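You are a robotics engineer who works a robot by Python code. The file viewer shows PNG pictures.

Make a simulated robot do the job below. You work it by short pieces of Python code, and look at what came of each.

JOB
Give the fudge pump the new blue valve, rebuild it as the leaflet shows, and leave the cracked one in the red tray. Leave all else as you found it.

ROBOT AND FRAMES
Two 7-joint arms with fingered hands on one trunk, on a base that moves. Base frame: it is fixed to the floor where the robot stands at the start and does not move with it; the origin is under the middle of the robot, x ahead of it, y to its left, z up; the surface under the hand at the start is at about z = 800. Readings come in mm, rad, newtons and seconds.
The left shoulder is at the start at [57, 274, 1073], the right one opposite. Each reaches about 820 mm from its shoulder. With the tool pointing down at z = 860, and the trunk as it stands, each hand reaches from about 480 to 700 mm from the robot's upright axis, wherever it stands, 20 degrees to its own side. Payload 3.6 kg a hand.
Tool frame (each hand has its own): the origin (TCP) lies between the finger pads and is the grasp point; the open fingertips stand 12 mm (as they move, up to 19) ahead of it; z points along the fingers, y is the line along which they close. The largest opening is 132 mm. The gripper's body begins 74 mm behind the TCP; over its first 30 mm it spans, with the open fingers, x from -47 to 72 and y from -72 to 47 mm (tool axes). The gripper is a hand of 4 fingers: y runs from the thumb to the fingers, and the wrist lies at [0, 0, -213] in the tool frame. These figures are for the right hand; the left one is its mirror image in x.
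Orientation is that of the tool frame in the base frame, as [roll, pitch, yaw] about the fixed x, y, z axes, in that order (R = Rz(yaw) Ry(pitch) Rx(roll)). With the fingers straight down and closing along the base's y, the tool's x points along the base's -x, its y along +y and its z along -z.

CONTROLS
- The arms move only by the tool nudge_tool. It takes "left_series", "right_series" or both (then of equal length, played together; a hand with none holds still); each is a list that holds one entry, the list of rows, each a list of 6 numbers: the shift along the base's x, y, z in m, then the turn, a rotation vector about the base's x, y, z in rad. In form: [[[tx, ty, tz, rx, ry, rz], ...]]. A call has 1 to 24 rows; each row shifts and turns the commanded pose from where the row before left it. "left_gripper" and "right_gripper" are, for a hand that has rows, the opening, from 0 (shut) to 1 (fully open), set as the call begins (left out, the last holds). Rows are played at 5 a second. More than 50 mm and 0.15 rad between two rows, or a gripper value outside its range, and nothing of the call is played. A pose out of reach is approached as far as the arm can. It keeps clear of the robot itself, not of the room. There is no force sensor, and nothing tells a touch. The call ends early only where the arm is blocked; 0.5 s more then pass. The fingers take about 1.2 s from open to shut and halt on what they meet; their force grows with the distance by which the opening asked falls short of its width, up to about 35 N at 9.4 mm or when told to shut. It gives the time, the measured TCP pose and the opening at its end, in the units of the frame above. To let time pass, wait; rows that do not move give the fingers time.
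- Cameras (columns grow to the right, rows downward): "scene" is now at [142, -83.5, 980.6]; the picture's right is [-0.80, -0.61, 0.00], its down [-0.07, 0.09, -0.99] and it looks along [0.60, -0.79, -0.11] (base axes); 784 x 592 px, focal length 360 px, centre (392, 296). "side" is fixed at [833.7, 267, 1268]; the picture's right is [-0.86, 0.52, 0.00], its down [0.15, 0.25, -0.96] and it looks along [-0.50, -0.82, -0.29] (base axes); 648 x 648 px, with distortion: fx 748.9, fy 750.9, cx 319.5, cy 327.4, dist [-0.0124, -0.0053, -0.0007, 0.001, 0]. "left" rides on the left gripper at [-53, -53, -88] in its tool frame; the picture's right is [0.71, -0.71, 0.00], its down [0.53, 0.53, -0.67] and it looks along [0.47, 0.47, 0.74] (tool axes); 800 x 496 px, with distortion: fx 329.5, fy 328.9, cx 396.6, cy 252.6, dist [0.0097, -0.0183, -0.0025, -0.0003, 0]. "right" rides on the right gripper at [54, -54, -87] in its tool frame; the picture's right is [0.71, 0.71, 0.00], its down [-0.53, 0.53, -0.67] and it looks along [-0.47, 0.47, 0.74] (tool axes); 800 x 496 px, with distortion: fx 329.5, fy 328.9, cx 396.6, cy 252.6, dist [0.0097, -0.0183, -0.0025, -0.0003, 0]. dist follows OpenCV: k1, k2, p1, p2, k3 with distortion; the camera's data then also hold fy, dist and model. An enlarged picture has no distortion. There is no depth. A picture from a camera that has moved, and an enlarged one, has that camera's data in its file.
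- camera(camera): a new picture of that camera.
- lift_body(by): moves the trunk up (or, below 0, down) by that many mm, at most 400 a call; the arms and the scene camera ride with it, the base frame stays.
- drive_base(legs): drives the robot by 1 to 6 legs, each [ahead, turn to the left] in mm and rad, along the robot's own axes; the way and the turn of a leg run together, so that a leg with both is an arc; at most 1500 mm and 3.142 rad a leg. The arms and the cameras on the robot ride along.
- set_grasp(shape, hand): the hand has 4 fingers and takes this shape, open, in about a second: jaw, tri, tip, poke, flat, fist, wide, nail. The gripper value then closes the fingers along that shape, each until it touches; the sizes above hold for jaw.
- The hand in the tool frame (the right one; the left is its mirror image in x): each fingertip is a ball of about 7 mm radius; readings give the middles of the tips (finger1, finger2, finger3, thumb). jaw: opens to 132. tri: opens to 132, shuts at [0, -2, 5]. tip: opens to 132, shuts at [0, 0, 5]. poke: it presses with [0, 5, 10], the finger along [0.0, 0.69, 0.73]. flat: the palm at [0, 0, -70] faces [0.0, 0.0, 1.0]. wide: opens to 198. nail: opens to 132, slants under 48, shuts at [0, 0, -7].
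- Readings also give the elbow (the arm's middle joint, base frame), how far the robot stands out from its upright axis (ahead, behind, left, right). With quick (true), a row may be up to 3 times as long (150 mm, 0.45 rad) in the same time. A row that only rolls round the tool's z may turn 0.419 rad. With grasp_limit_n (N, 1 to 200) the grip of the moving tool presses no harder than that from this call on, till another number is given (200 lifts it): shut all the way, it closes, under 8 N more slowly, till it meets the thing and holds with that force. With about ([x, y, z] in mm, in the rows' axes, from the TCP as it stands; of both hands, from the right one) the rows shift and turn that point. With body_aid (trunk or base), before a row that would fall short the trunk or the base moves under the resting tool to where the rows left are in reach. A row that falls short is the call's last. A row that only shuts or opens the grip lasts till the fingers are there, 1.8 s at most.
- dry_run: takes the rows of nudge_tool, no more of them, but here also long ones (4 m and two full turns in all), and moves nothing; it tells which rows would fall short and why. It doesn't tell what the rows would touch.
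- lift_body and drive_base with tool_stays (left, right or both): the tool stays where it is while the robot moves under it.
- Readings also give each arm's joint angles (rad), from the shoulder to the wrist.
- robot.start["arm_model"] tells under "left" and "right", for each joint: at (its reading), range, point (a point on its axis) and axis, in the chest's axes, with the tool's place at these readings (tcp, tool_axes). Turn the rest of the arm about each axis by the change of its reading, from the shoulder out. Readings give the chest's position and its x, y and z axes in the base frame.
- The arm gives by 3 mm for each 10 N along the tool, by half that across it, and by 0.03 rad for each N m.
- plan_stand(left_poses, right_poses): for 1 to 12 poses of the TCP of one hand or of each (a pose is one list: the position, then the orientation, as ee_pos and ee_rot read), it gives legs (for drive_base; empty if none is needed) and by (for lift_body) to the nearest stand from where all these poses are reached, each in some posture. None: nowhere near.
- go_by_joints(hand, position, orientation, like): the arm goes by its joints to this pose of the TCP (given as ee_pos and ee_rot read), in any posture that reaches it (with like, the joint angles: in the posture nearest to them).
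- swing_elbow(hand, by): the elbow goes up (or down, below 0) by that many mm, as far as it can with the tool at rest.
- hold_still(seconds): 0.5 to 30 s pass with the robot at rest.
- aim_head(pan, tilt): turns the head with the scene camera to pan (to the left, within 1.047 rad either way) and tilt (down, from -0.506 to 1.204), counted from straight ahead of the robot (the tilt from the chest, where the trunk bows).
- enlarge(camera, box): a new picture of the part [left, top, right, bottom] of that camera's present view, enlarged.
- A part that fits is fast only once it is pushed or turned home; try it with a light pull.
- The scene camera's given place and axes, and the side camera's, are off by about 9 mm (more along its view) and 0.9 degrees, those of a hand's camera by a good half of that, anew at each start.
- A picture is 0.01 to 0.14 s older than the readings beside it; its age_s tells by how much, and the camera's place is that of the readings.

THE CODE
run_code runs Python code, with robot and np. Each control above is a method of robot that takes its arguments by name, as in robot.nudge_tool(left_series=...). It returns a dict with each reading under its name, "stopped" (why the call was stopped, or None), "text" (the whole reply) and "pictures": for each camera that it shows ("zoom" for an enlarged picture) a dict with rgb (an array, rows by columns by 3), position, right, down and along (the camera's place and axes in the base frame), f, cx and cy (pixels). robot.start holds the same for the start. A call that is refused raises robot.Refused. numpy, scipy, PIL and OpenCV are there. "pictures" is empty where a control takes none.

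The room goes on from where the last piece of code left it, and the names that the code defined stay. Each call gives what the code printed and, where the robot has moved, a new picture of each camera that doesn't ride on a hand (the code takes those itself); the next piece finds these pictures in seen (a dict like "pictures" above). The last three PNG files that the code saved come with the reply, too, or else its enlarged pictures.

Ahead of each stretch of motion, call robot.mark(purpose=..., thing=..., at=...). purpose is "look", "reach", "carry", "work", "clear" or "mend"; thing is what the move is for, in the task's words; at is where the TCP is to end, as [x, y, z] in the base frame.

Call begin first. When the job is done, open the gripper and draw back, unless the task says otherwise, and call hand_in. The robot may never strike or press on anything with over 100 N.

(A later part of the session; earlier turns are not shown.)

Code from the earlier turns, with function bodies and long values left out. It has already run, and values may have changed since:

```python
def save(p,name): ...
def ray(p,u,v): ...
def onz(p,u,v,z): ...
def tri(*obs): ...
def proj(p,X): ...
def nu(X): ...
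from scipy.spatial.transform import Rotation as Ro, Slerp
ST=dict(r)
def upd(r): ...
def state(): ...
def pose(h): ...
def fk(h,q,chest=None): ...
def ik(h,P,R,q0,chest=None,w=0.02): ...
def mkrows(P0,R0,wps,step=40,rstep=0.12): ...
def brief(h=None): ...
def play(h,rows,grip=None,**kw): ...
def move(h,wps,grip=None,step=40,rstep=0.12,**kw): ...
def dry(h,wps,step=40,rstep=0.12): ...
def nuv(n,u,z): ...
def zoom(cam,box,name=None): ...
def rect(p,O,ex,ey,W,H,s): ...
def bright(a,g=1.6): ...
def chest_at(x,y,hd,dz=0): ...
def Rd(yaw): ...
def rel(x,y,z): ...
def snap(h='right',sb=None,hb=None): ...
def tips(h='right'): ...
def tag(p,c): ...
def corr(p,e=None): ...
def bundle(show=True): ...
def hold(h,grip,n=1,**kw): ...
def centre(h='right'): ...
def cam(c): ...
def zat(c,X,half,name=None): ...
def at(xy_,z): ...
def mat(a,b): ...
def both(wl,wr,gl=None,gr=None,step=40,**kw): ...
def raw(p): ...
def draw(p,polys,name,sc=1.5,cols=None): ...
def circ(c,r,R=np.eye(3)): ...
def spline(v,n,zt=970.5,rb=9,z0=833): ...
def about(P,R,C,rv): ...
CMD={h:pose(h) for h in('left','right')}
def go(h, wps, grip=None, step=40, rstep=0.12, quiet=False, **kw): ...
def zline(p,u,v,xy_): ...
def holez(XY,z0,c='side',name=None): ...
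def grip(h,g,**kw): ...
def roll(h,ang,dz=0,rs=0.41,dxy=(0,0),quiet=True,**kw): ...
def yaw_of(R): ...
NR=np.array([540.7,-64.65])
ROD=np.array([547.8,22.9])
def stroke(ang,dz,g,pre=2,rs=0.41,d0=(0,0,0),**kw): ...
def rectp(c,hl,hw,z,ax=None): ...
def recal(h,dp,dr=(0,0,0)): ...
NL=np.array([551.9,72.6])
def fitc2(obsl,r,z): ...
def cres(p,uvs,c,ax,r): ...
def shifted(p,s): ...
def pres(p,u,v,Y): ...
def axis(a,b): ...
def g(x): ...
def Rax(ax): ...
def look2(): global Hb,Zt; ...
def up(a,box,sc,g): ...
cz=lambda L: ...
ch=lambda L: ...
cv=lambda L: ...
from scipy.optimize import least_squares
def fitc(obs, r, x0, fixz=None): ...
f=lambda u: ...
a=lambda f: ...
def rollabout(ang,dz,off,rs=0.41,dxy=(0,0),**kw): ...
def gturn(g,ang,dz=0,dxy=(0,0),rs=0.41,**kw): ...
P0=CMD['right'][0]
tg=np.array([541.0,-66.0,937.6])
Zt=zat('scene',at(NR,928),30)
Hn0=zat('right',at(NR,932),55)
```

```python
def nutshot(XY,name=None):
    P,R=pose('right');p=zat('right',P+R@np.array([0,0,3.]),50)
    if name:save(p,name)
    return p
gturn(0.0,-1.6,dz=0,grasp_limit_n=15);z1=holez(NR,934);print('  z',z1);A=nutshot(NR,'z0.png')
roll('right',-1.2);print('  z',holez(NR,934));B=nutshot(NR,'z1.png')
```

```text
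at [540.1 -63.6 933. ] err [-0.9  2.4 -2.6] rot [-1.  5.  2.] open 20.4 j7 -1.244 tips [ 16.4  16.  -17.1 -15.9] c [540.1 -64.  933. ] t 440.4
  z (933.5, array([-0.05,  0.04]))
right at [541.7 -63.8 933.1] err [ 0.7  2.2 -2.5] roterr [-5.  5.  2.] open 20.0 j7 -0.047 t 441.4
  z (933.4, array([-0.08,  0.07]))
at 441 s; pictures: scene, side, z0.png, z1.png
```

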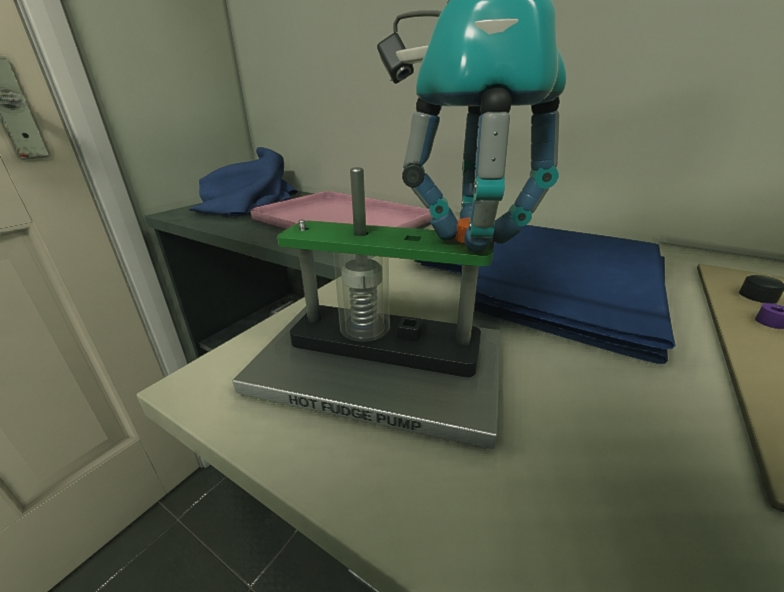

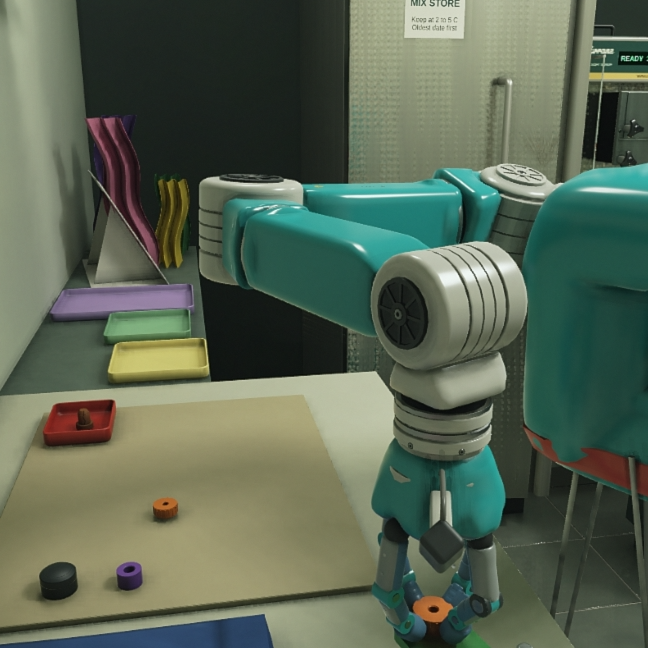

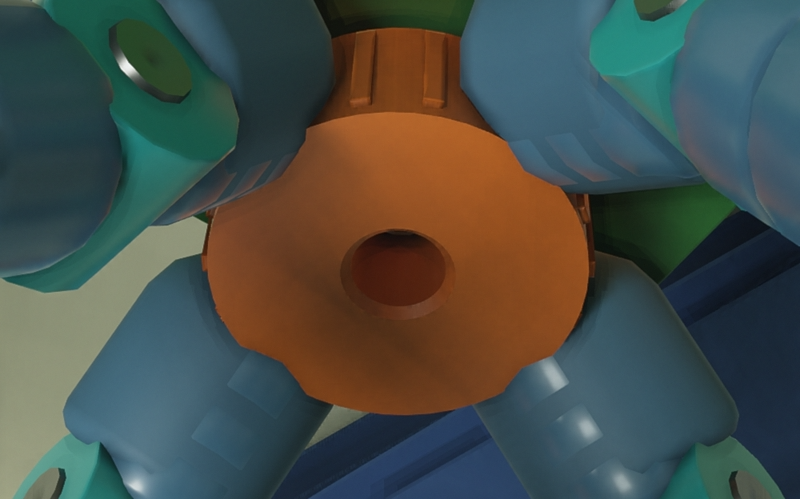

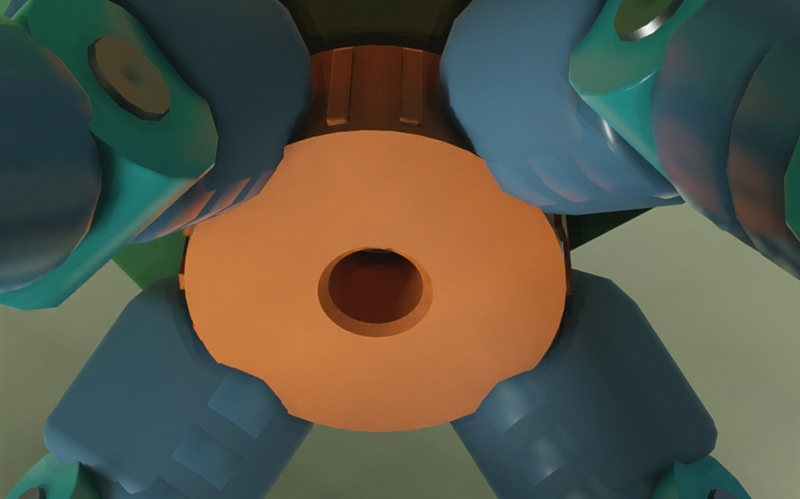

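```python
roll('right',-1.45);print('  z',holez(NR,933.5));B=nutshot(NR,'z1.png');print(ST['right_fingertips'])
```

```text
right at [540.6 -64.2 932.5] err [-0.4  1.8 -3.1] roterr [2. 1. 4.] open 19.9 j7 1.405 t 442.7
  z (933.21, array([-0.12,  0.11]))
[[16.4, 0.2, 4.9], [0.0, 16.0, 5.4], [-17.1, -0.5, 5.1], [-0.4, -15.9, 4.4]]
at 443 s; pictures: scene, side, z1.png
```

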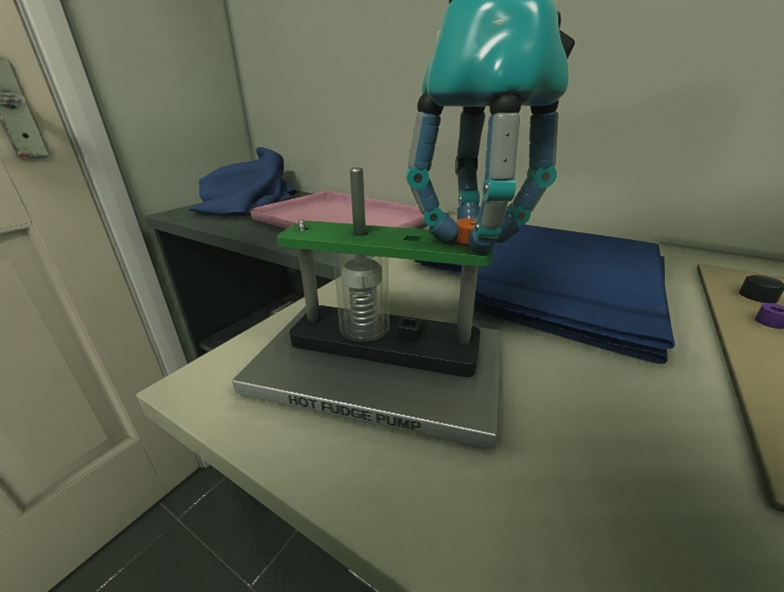

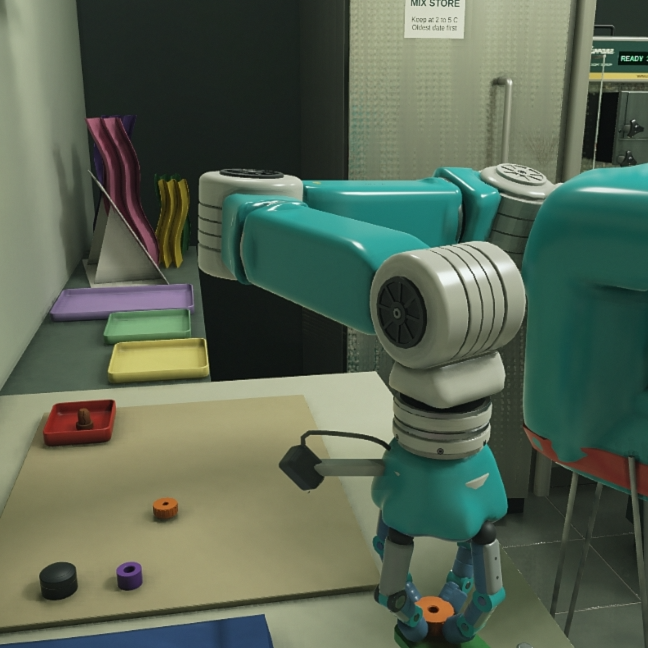

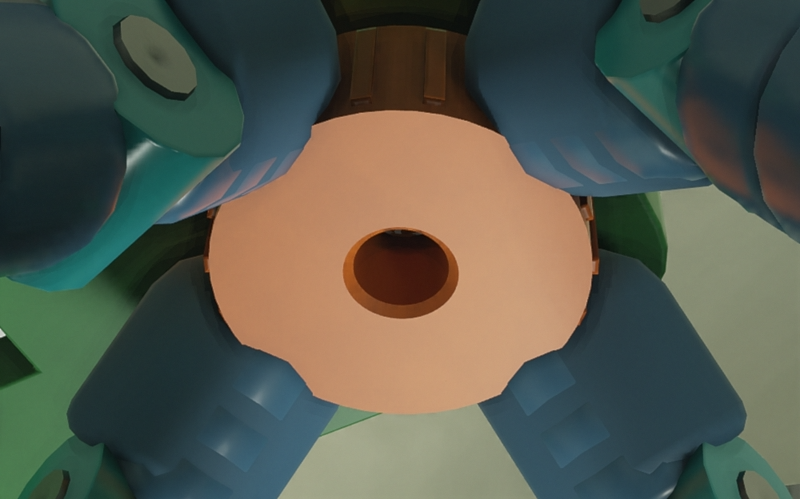

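```python
roll('right',-1.47);print('  z',holez(NR,933.5));B=nutshot(NR,'z1.png');print(ST['right_fingertips'])
Zt=zat('scene',at(NR,925),30);draw(Zt,[[at(NR,918),at(NR,950)],circ(at(NR,933.7),4.2)],'z0.png',1)
```

```text
right at [540.4 -65.9 933.8] err [-0.6  0.1 -1.8] roterr [ 2. -1. 23.] open 19.9 j7 2.855 t 444.5
  z (933.13, array([-0.22,  0.19]))
[[16.4, 0.2, 4.9], [0.1, 17.6, 5.7], [-17.1, -0.5, 5.1], [-0.4, -15.9, 4.4]]
at 445 s; pictures: scene, side, z1.png, z0.png
```

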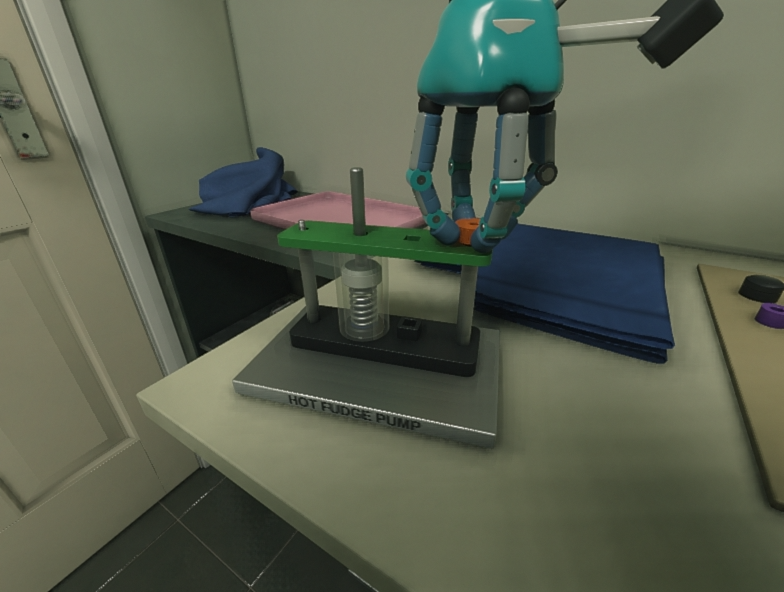

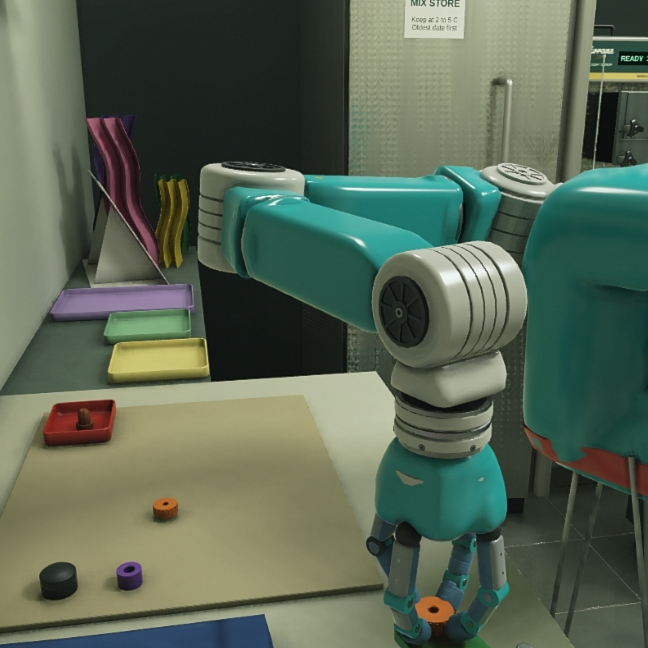

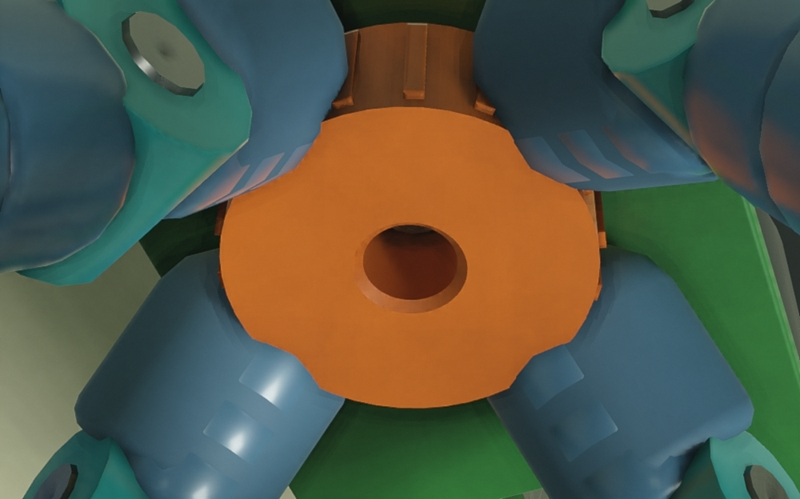

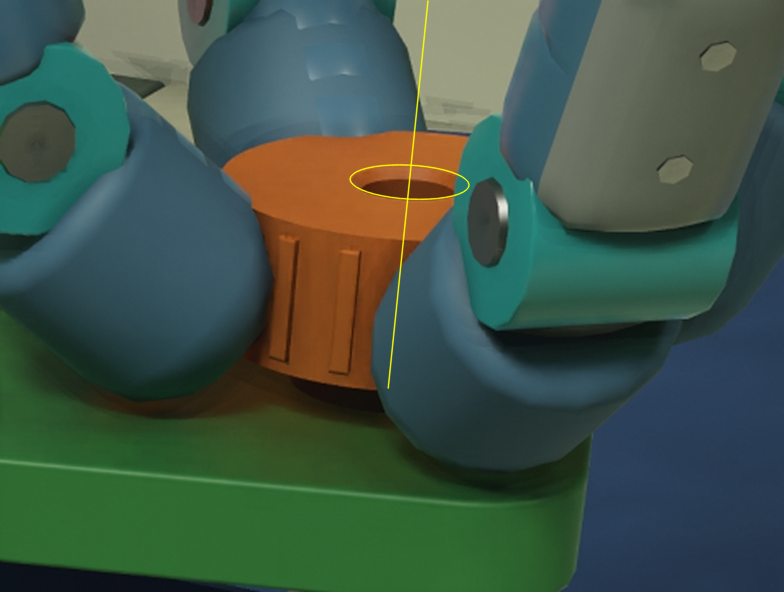

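```python
S0=zat('side',at(NR,930),25);save(S0,'z0.png')
gturn(0.25,0.6,dz=0.3)
S1=zat('side',at(NR,930),25);save(S1,'z1.png')
gturn(0.0,-0.6,dz=0,rs=0.15,grasp_limit_n=30);print(holez(NR,933.5))
S2=zat('side',at(NR,930),25);save(S2,'z2.png')
```

```text
at [540.3 -65.3 934.3] err [-0.7  0.7 -1.6] rot [4. 3. 2.] open 33.6 j7 2.274 tips [ 23.   24.3 -22.9 -22.9] c [539.7 -64.9 934.3] t 446.8
at [540.6 -63.7 933.2] err [-0.4  2.3 -2.7] rot [-0.  5. 25.] open 23.4 j7 2.852 tips [ 14.7  16.4 -16.9 -15.8] c [541.5 -63.  933.2] t 449.0
(933.18, array([-0.21,  0.19]))
at 449 s; pictures: scene, side, z0.png, z1.png, z2.png
```

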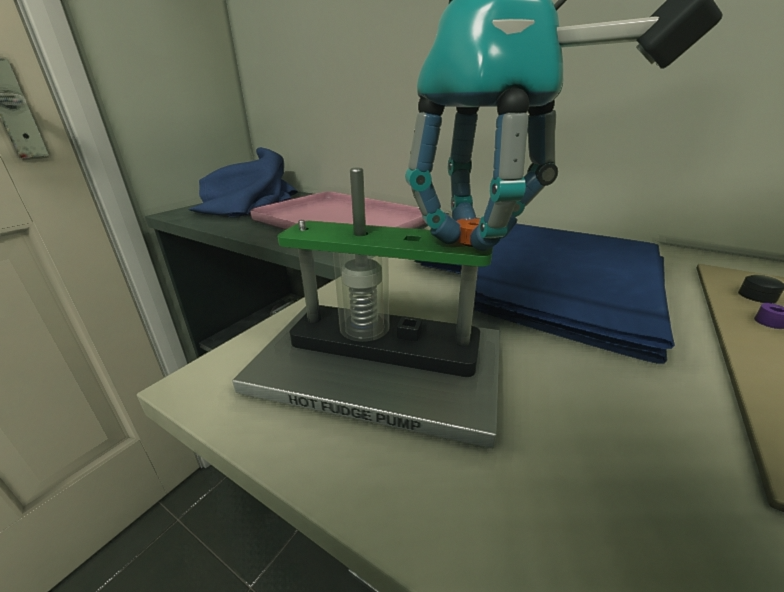

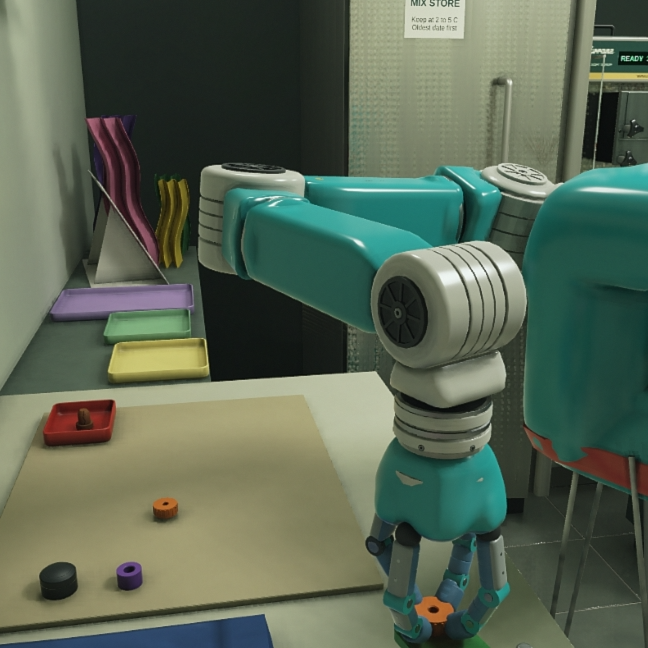

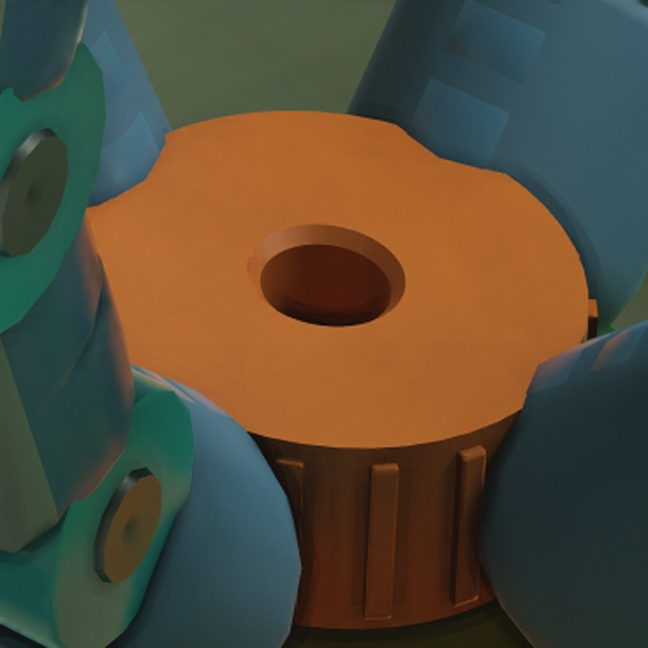

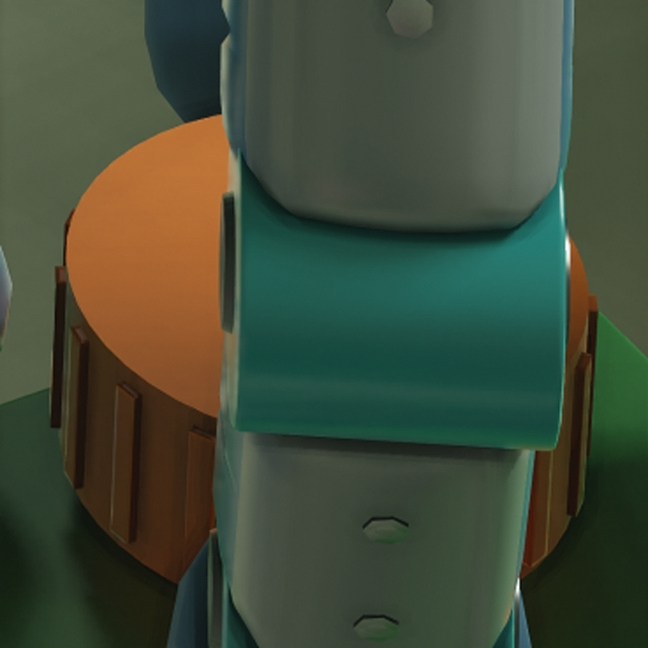

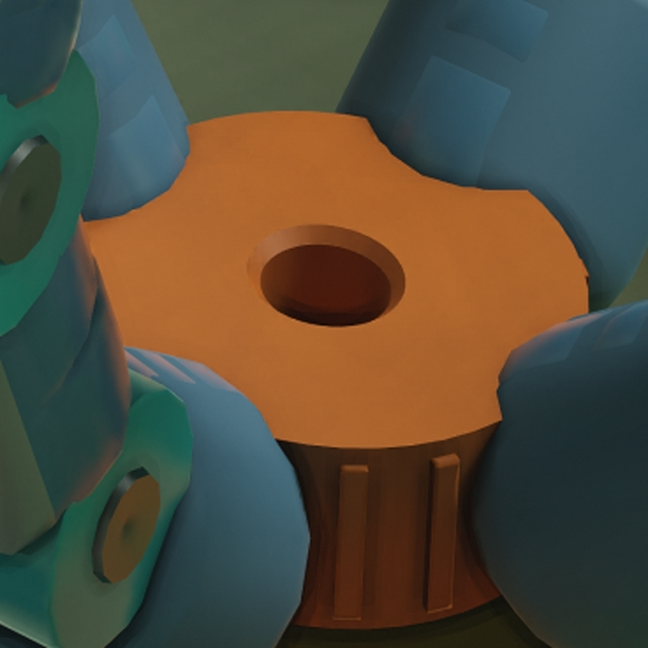

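```python
robot.mark(purpose="clear",thing="right nut",at=[545,-90,975])
P0=CMD['right'][0]
rows=[[0.]*6]+mkrows(P0,CMD['right'][1],[(P0+[0,0,22],None,22),(np.array([545,-95,978]),Rd(0.45)),(np.array([553,-180,975]),Rd(0.72))],44,0.141)
play('right',rows,0.27);CMD['right']=(np.array([553,-180,975.]),Rd(0.72))
N2=np.array([587.6,-475.9])
robot.mark(purpose="reach",thing="left nut",at=[587.6,-475.9,822.5])
upd(robot.set_grasp(shape='tip',hand='right'))
print(pose('right')[0],ST['right_fingertips'])
print(holez(N2,821.8))
go('right',[(np.array([572,-350,935]),Rd(1.28)),(np.array([585,-455,885]),Rd(1.68)),(np.array([587.4,-476.5,850]),Rd(1.8))],grip=0.32,step=44,rstep=0.141)
print(ST['right_fingertips'])
Hs=zat('right',at(N2,821.8),70);draw(Hs,[circ(at(N2,821.8),13),[at(pose('right')[0][:2],821.8)]],'z0.png',1)
Zs=zat('side',at(N2,850),70);draw(Zs,[circ(at(N2,821.8),13)],'z1.png',1)
```

```text
[ 553.9 -178.7  973.9] [[89.1, -0.1, -3.0], [0.2, 71.3, 6.2], [-88.5, 0.3, -3.9], [0.2, -71.0, 6.2]]
(821.46, array([-0.82,  0.27]))
right at [ 587.2 -476.7  847.4] err [-0.2 -0.2 -2.6] roterr(mrad) [-1.  4.  5.] open 42.4 j7 0.442 t 454.1
[[92.8, 0.6, -6.9], [-0.3, 27.2, 5.3], [-95.0, 0.5, -7.7], [0.2, -27.9, 4.9]]
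at 454 s; pictures: scene, side, z0.png, z1.png
```

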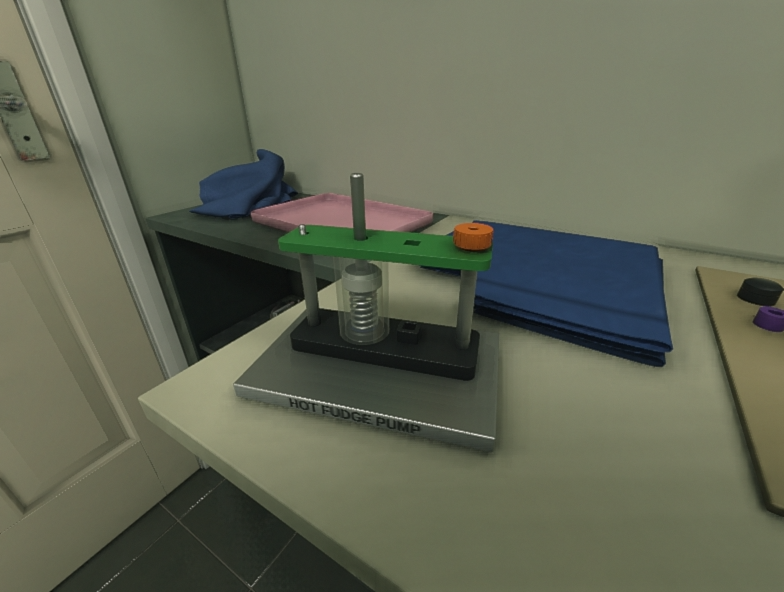

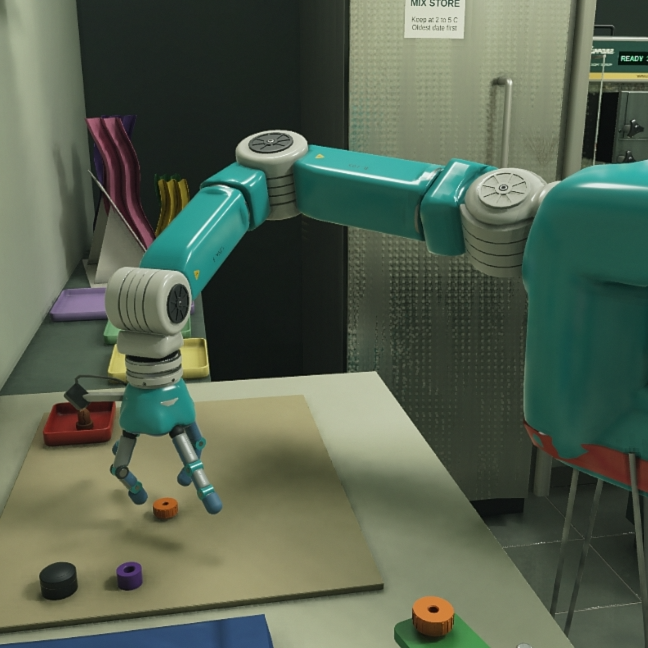

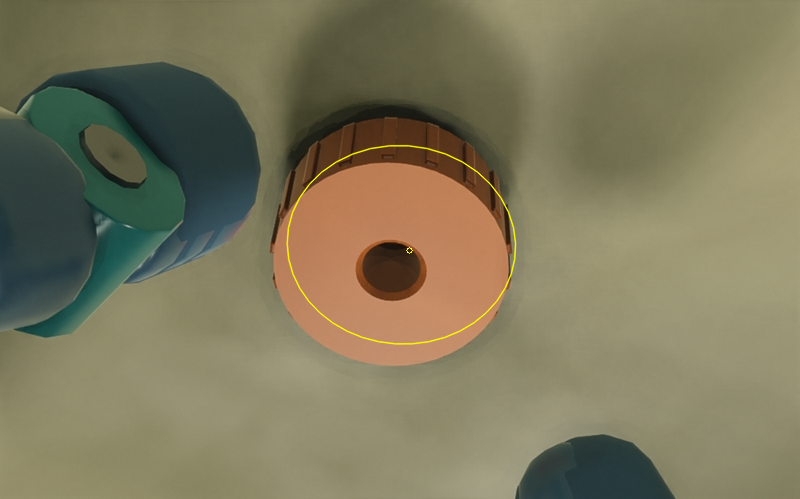

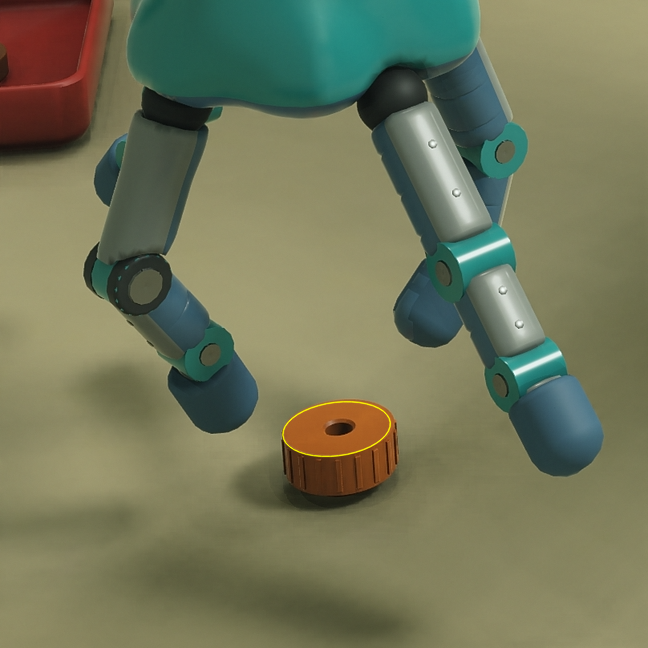

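```python
c=onz(Hs,391,270,821.8);P,R=pose('right');print(c,tri((Hs,391,270),(Zs,339.5,428)),R.T@(c-P))
tgt=np.array([586.6,-474.8])
go('right',[(at(tgt+[0.2,-0.5],824.0),None,9)])
Hs=zat('right',at(N2,821.8),70);P,R=pose('right');draw(Hs,[circ(at(P[:2],821.8),13),[at(P[:2],821.8)]],'z0.png',1)
Zs=zat('side',at(N2,822),35);save(Zs,'z1.png')
```

```text
[ 586.05 -473.53  821.8 ] (array([ 587.1, -474. ,  822.9]), [0.4, 0.4]) [-3.35  0.26 25.6 ]
right at [ 588.2 -474.   821.7] err [ 1.4  1.3 -2.3] roterr(mrad) [-1.  4.  3.] open 41.6 j7 0.461 t 455.2
at 455 s; pictures: scene, side, z0.png, z1.png
```

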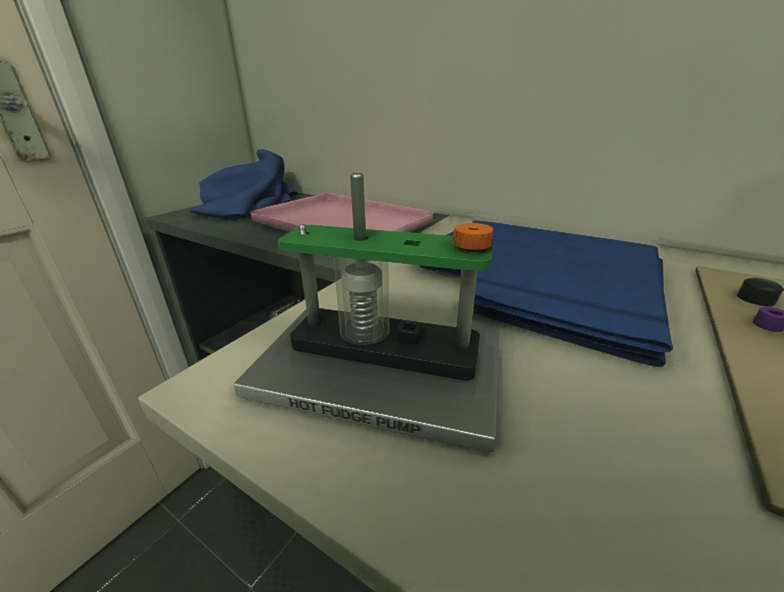

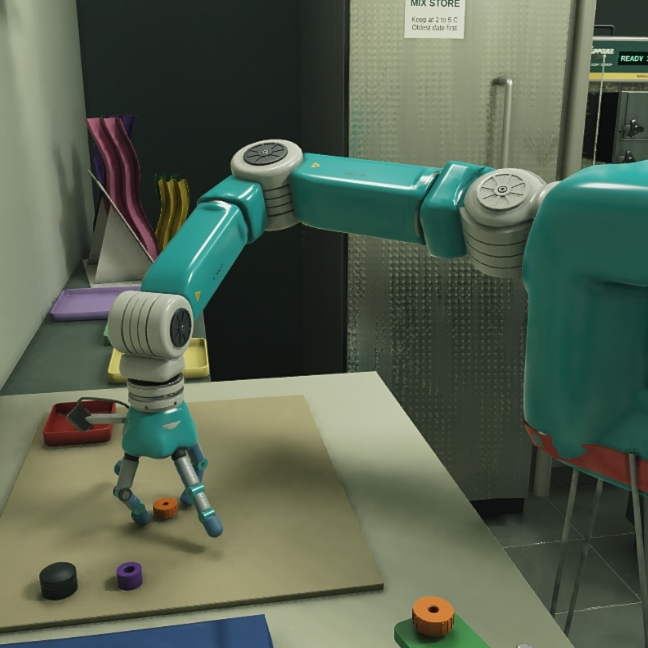

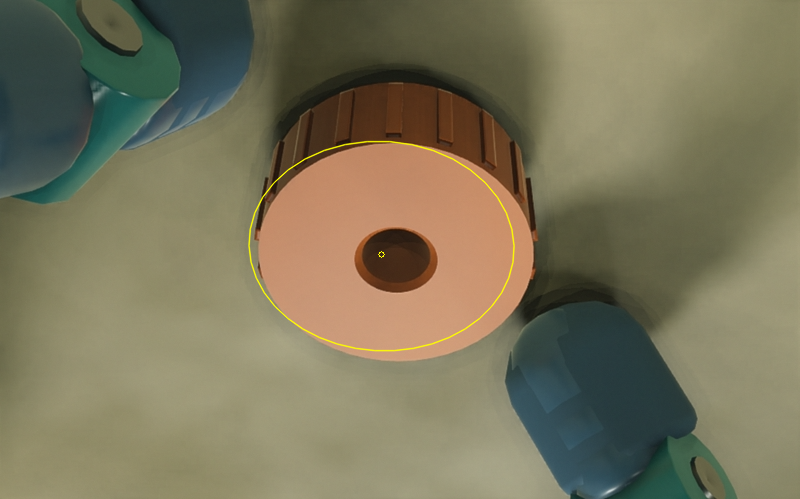

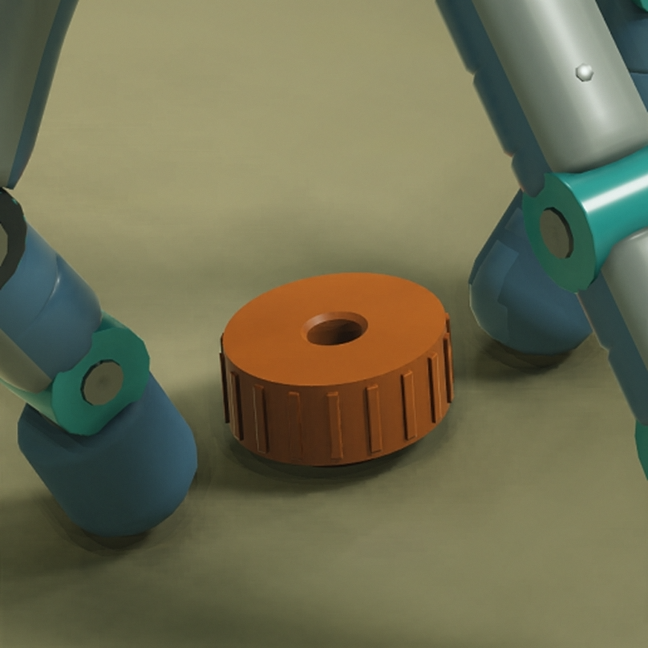

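```python
hold('right',0.15,grasp_limit_n=200)
Hs=zat('right',at(N2,821.8),70);P,R=pose('right');draw(Hs,[circ(at(P[:2],821.8),13),[at(P[:2],821.8)]],'z0.png',1)
Zs=zat('side',at(N2,822),35);save(Zs,'z1.png')
```

```text
right pos [587.8, -474.3, 821.7] rot [3.138, -0.001, -1.342] open 29.1 q [0.979, 1.587, -1.293, 1.855, -1.56, 1.15, 0.463]
 tips [[86.2, 0.9, -0.3], [-0.9, 15.3, 2.5], [-85.5, 0.4, -0.3], [-0.2, -15.8, 3.9]] centre [ 588.1 -474.6  821.7]
at 457 s; pictures: scene, side, z0.png, z1.png
```

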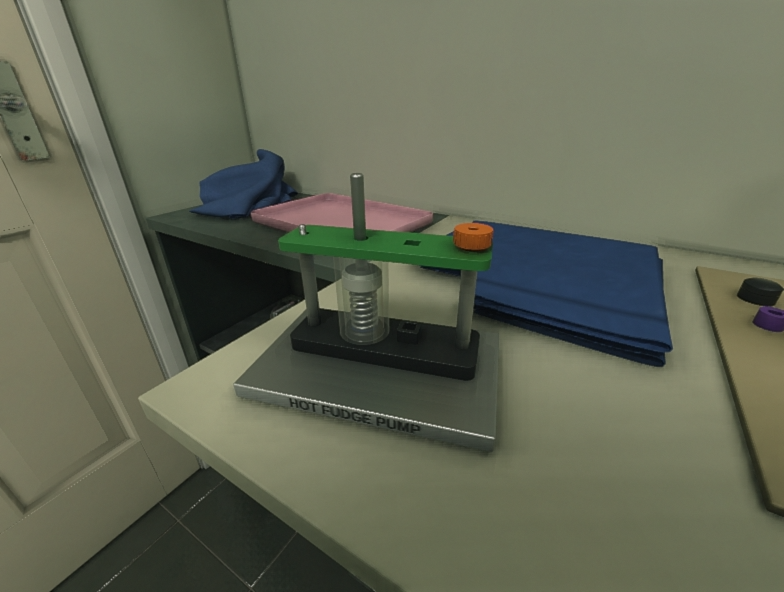

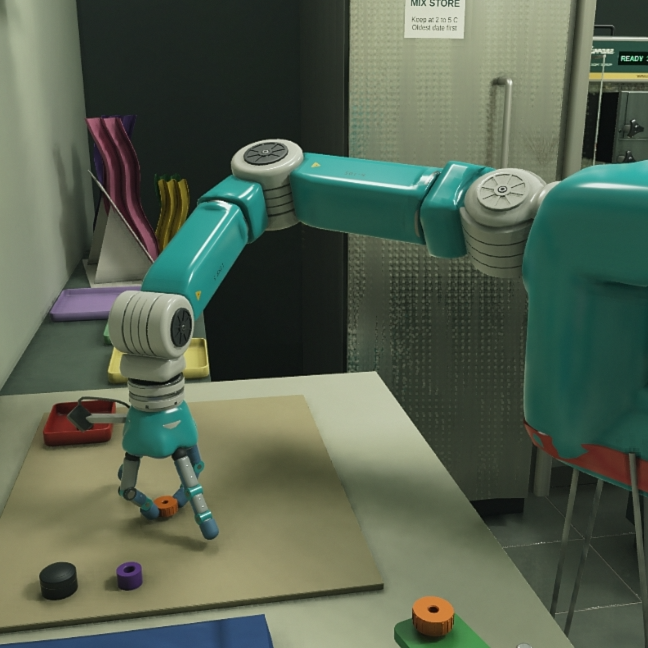

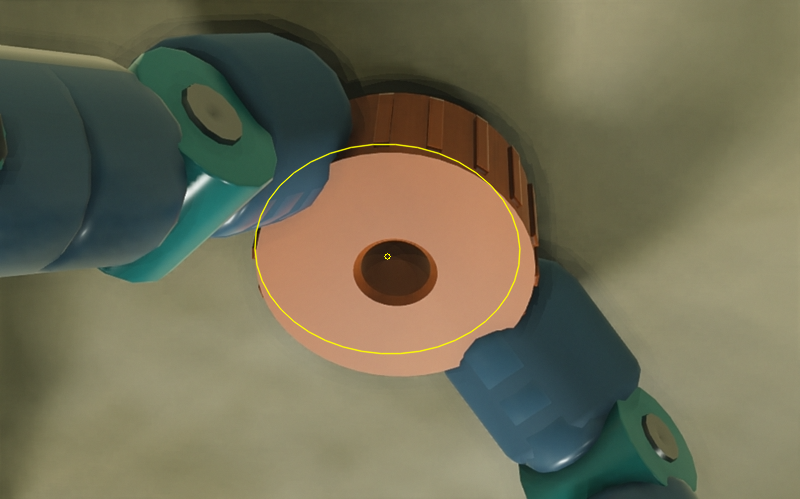

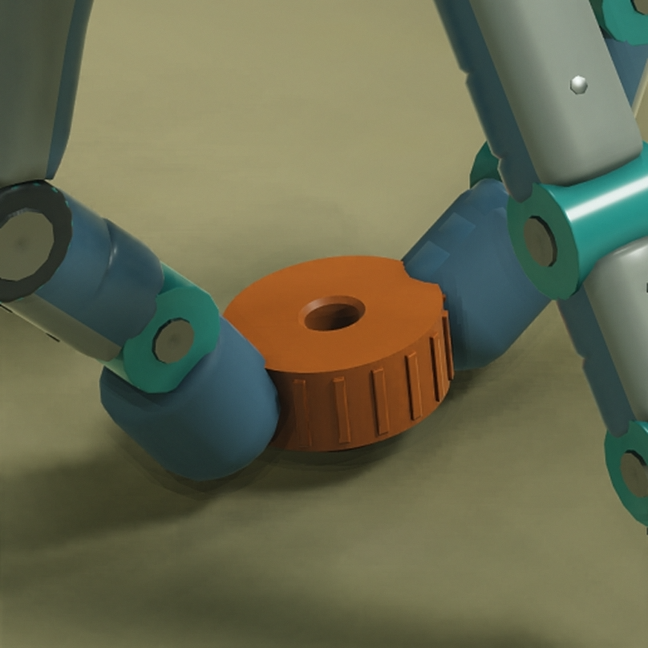

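```python
psL=2.62
T=NL+np.array([0.3,-0.3])
robot.mark(purpose="carry",thing="left nut",at=[float(T[0]),float(T[1]),938])
P0=CMD['right'][0]
go('right',[(P0+[0,0,16],Rd(1.82)),(P0+[-2,25,70],Rd(1.92)),(np.array([572,-260,975]),Rd(2.2)),(np.array([560,-90,1000]),Rd(2.45)),(np.array([553,45,1000]),Rd(psL)),(at(T+[0,-1],992),None),(at(T,968),None,25),(at(T,944.5),None,12)],step=45,rstep=0.141)
print(ST['right_fingertips'])
Zt=zat('scene',at(NL,934),34);Hs=zat('right',at(NL,940),70)
draw(Zt,[[at(NL,918),at(NL,950)]],'z0.png',1);draw(Hs,[[at(NL,918),at(NL,950)]],'z1.png',1)
```

```text
right at [552.   74.8 942. ] err [-0.2  2.5 -2.5] roterr(mrad) [5. 6. 2.] open 29.1 j7 0.426 t 460.9
[[79.6, 0.1, 2.8], [-0.9, 15.3, 2.5], [-85.5, 0.4, -0.3], [-0.2, -15.8, 3.9]]
at 461 s; pictures: scene, side, z0.png, z1.png
```

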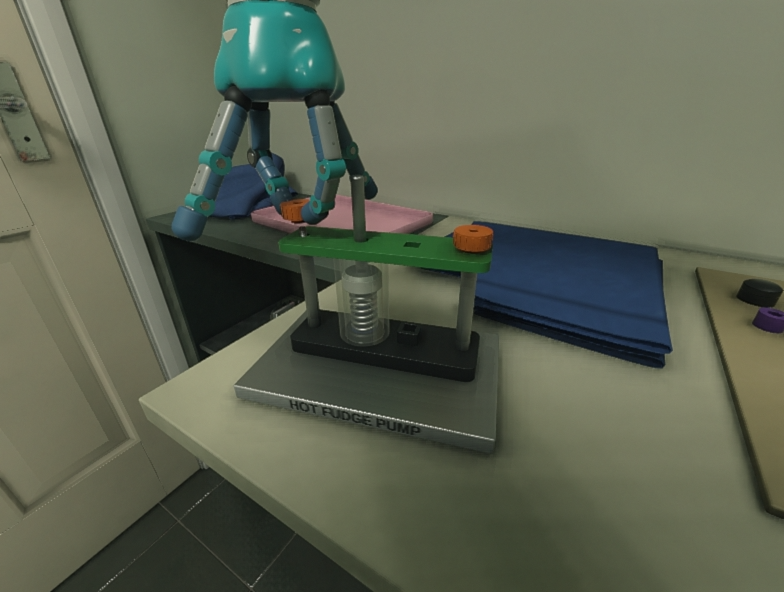

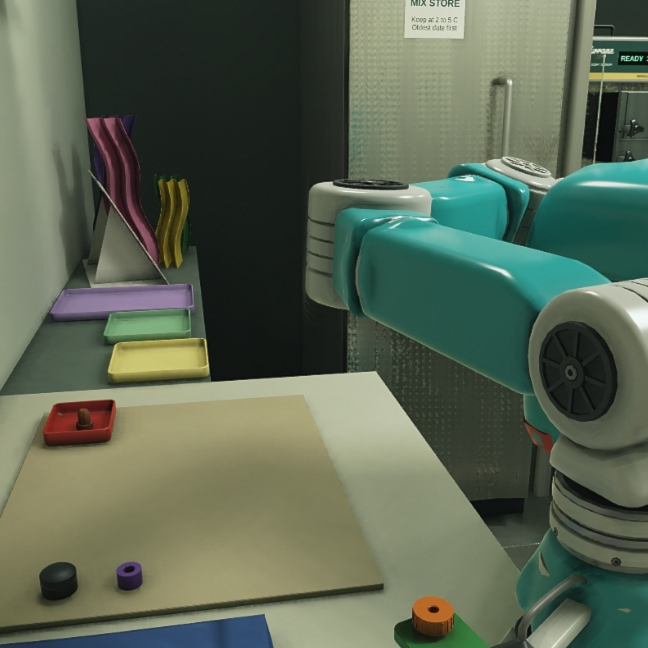

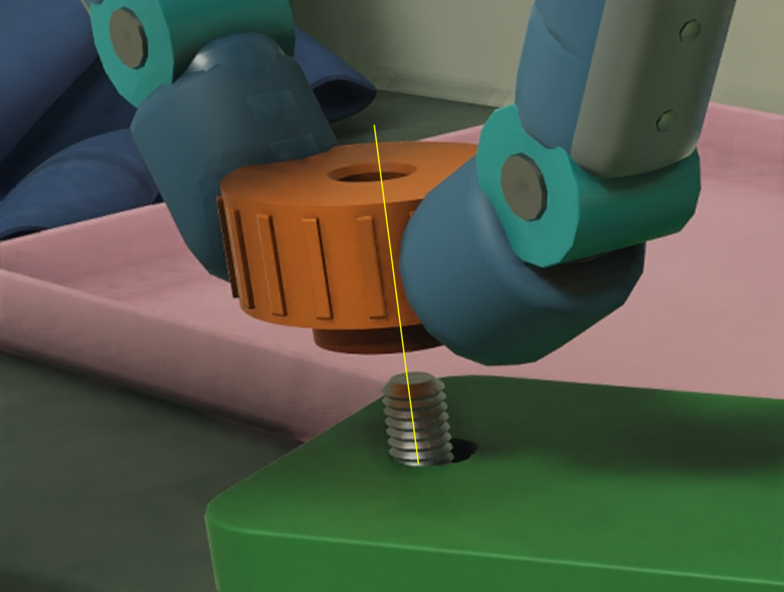

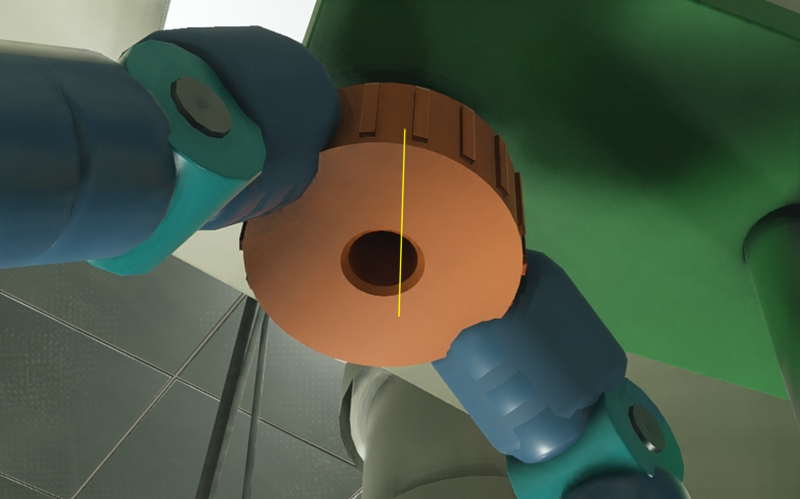

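```python
print(tri((Zt,373,172.5),(Hs,383,263)))
print('stud',zline(Zt,412.5,379,NL))
def fitnut(obs,x0):
    ts=np.linspace(0,2*np.pi,721)
    def res(x):
        R=Ro.from_rotvec([x[3]/100,x[4]/100,0]).as_matrix();out=[]
        for p,r,h,pts in obs:
            uv=np.array([proj(p,x[:3]+R@np.array([r*np.cos(t),r*np.sin(t),h])) for t in ts])
            for q in pts:
                d=np.linalg.norm(uv-np.array(q),axis=1);i=min(max(d.argmin(),1),len(ts)-2)
                t=uv[i+1]-uv[i-1];t/=np.linalg.norm(t);w=np.array(q)-uv[i];out.append(t[0]*w[1]-t[1]*w[0])
        return out
    s=least_squares(res,np.array(x0,float),diff_step=None,x_scale=1,jac='3-point')
    return s.x.round(2),np.round(s.fun,1)
obs=[(Zt,13.3,0,[(221,185),(260,162),(380,142),(470,144),(260,201),(330,206),(400,202)]),(Zt,4.1,0,[(327,175),(419,171)]),
     (Hs,13.3,0,[(244,250),(385,142),(523,265),(385,366),(290,337),(470,167)]),(Hs,4.1,0,[(341,263),(425,263),(383,296)])]
print(fitnut(obs,[552,74,945,0,0]))
```

```text
(array([553.9,  74.5, 945.1]), [0.2, 0.2])
stud (926.23, array([ 0.22, -0.46]))
(array([553.83,  74.56, 945.08,  -1.51,   2.32]), array([-1. , -1.2,  1.2,  1.4, -1.1, -0. ,  0.3, -2.2,  4. ,  0.3, -0. ,
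       -2. ,  0.1,  2.2,  0.1,  0.7, -3. , -0.2]))
at 461 s; pictures: none, as the robot has not moved
```

```python
Hw=zat('right',at(NL+[0,-8],925),150)
u=(NL-NR)/np.linalg.norm(NL-NR);n=np.array([u[1],-u[0]])
e1=[at(NL+n*22.5+u*s,918.7) for s in (-80,12)];e2=[at(NL-n*22.5+u*s,918.7) for s in (-80,12)]
draw(Hw,[e1,e2,circ(at(ROD,918.7),6.3),circ(at(ROD,968),5)],'z0.png',1.6)
```

```text
at 461 s; pictures: z0.png
```

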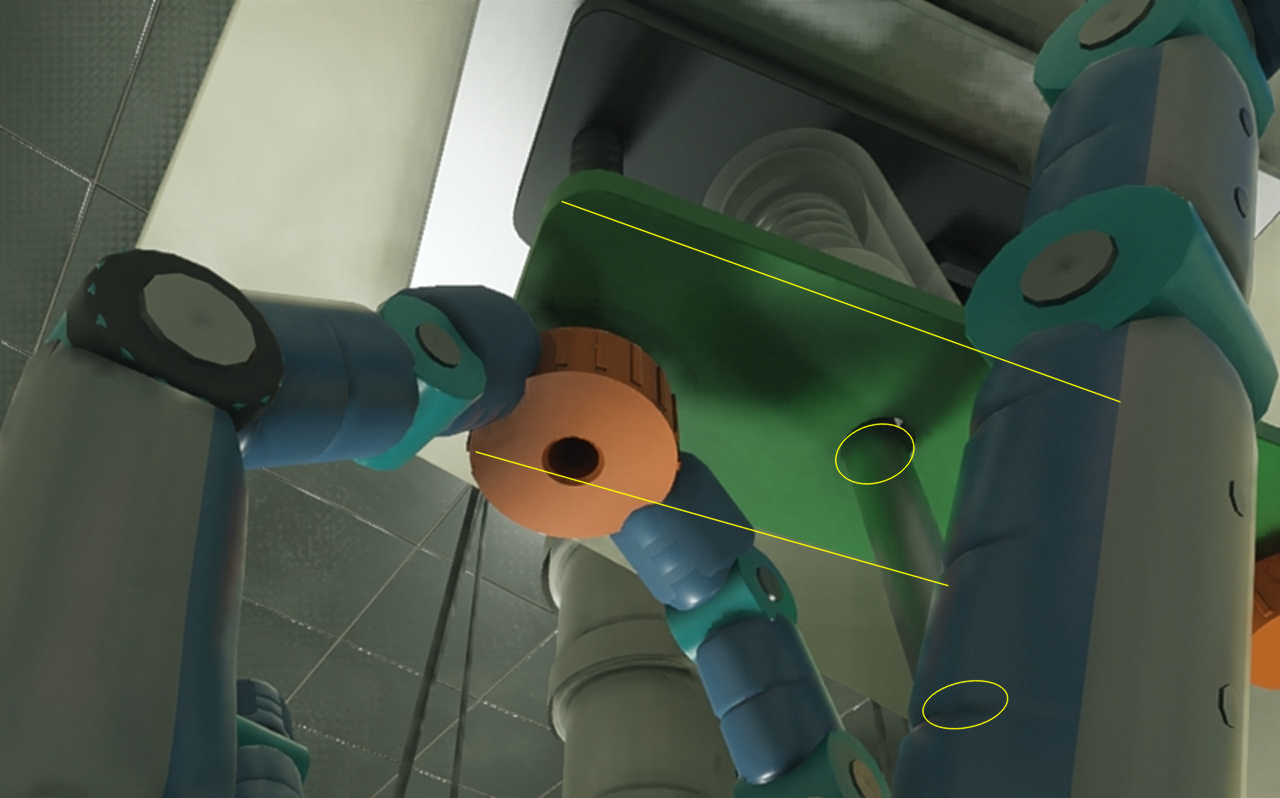

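```python
P0=CMD['right'][0]
go('right',[(P0+[-1.0,-1.7,-1.5],None),(P0+[-1.0,-1.7,-7.6],None,2.1)])
Zt=zat('scene',at(NL,934),34);Hs=zat('right',at(NL,940),70)
draw(Zt,[[at(NL,918),at(NL,950)],circ(at(NL+[0.2,-0.45],938),4.1)],'z0.png',1);draw(Hs,[[at(NL,918),at(NL,950)]],'z1.png',1)
print(ST['right_fingertips'])
```

```text
right at [551.2  72.3 937.3] err [0.  1.7 0.4] roterr(mrad) [5. 6. 2.] open 29.1 j7 0.438 t 461.9
[[79.6, 0.1, 2.8], [-0.9, 15.3, 2.5], [-85.5, 0.4, -0.3], [-0.2, -15.8, 3.9]]
at 462 s; pictures: scene, side, z0.png, z1.png
```

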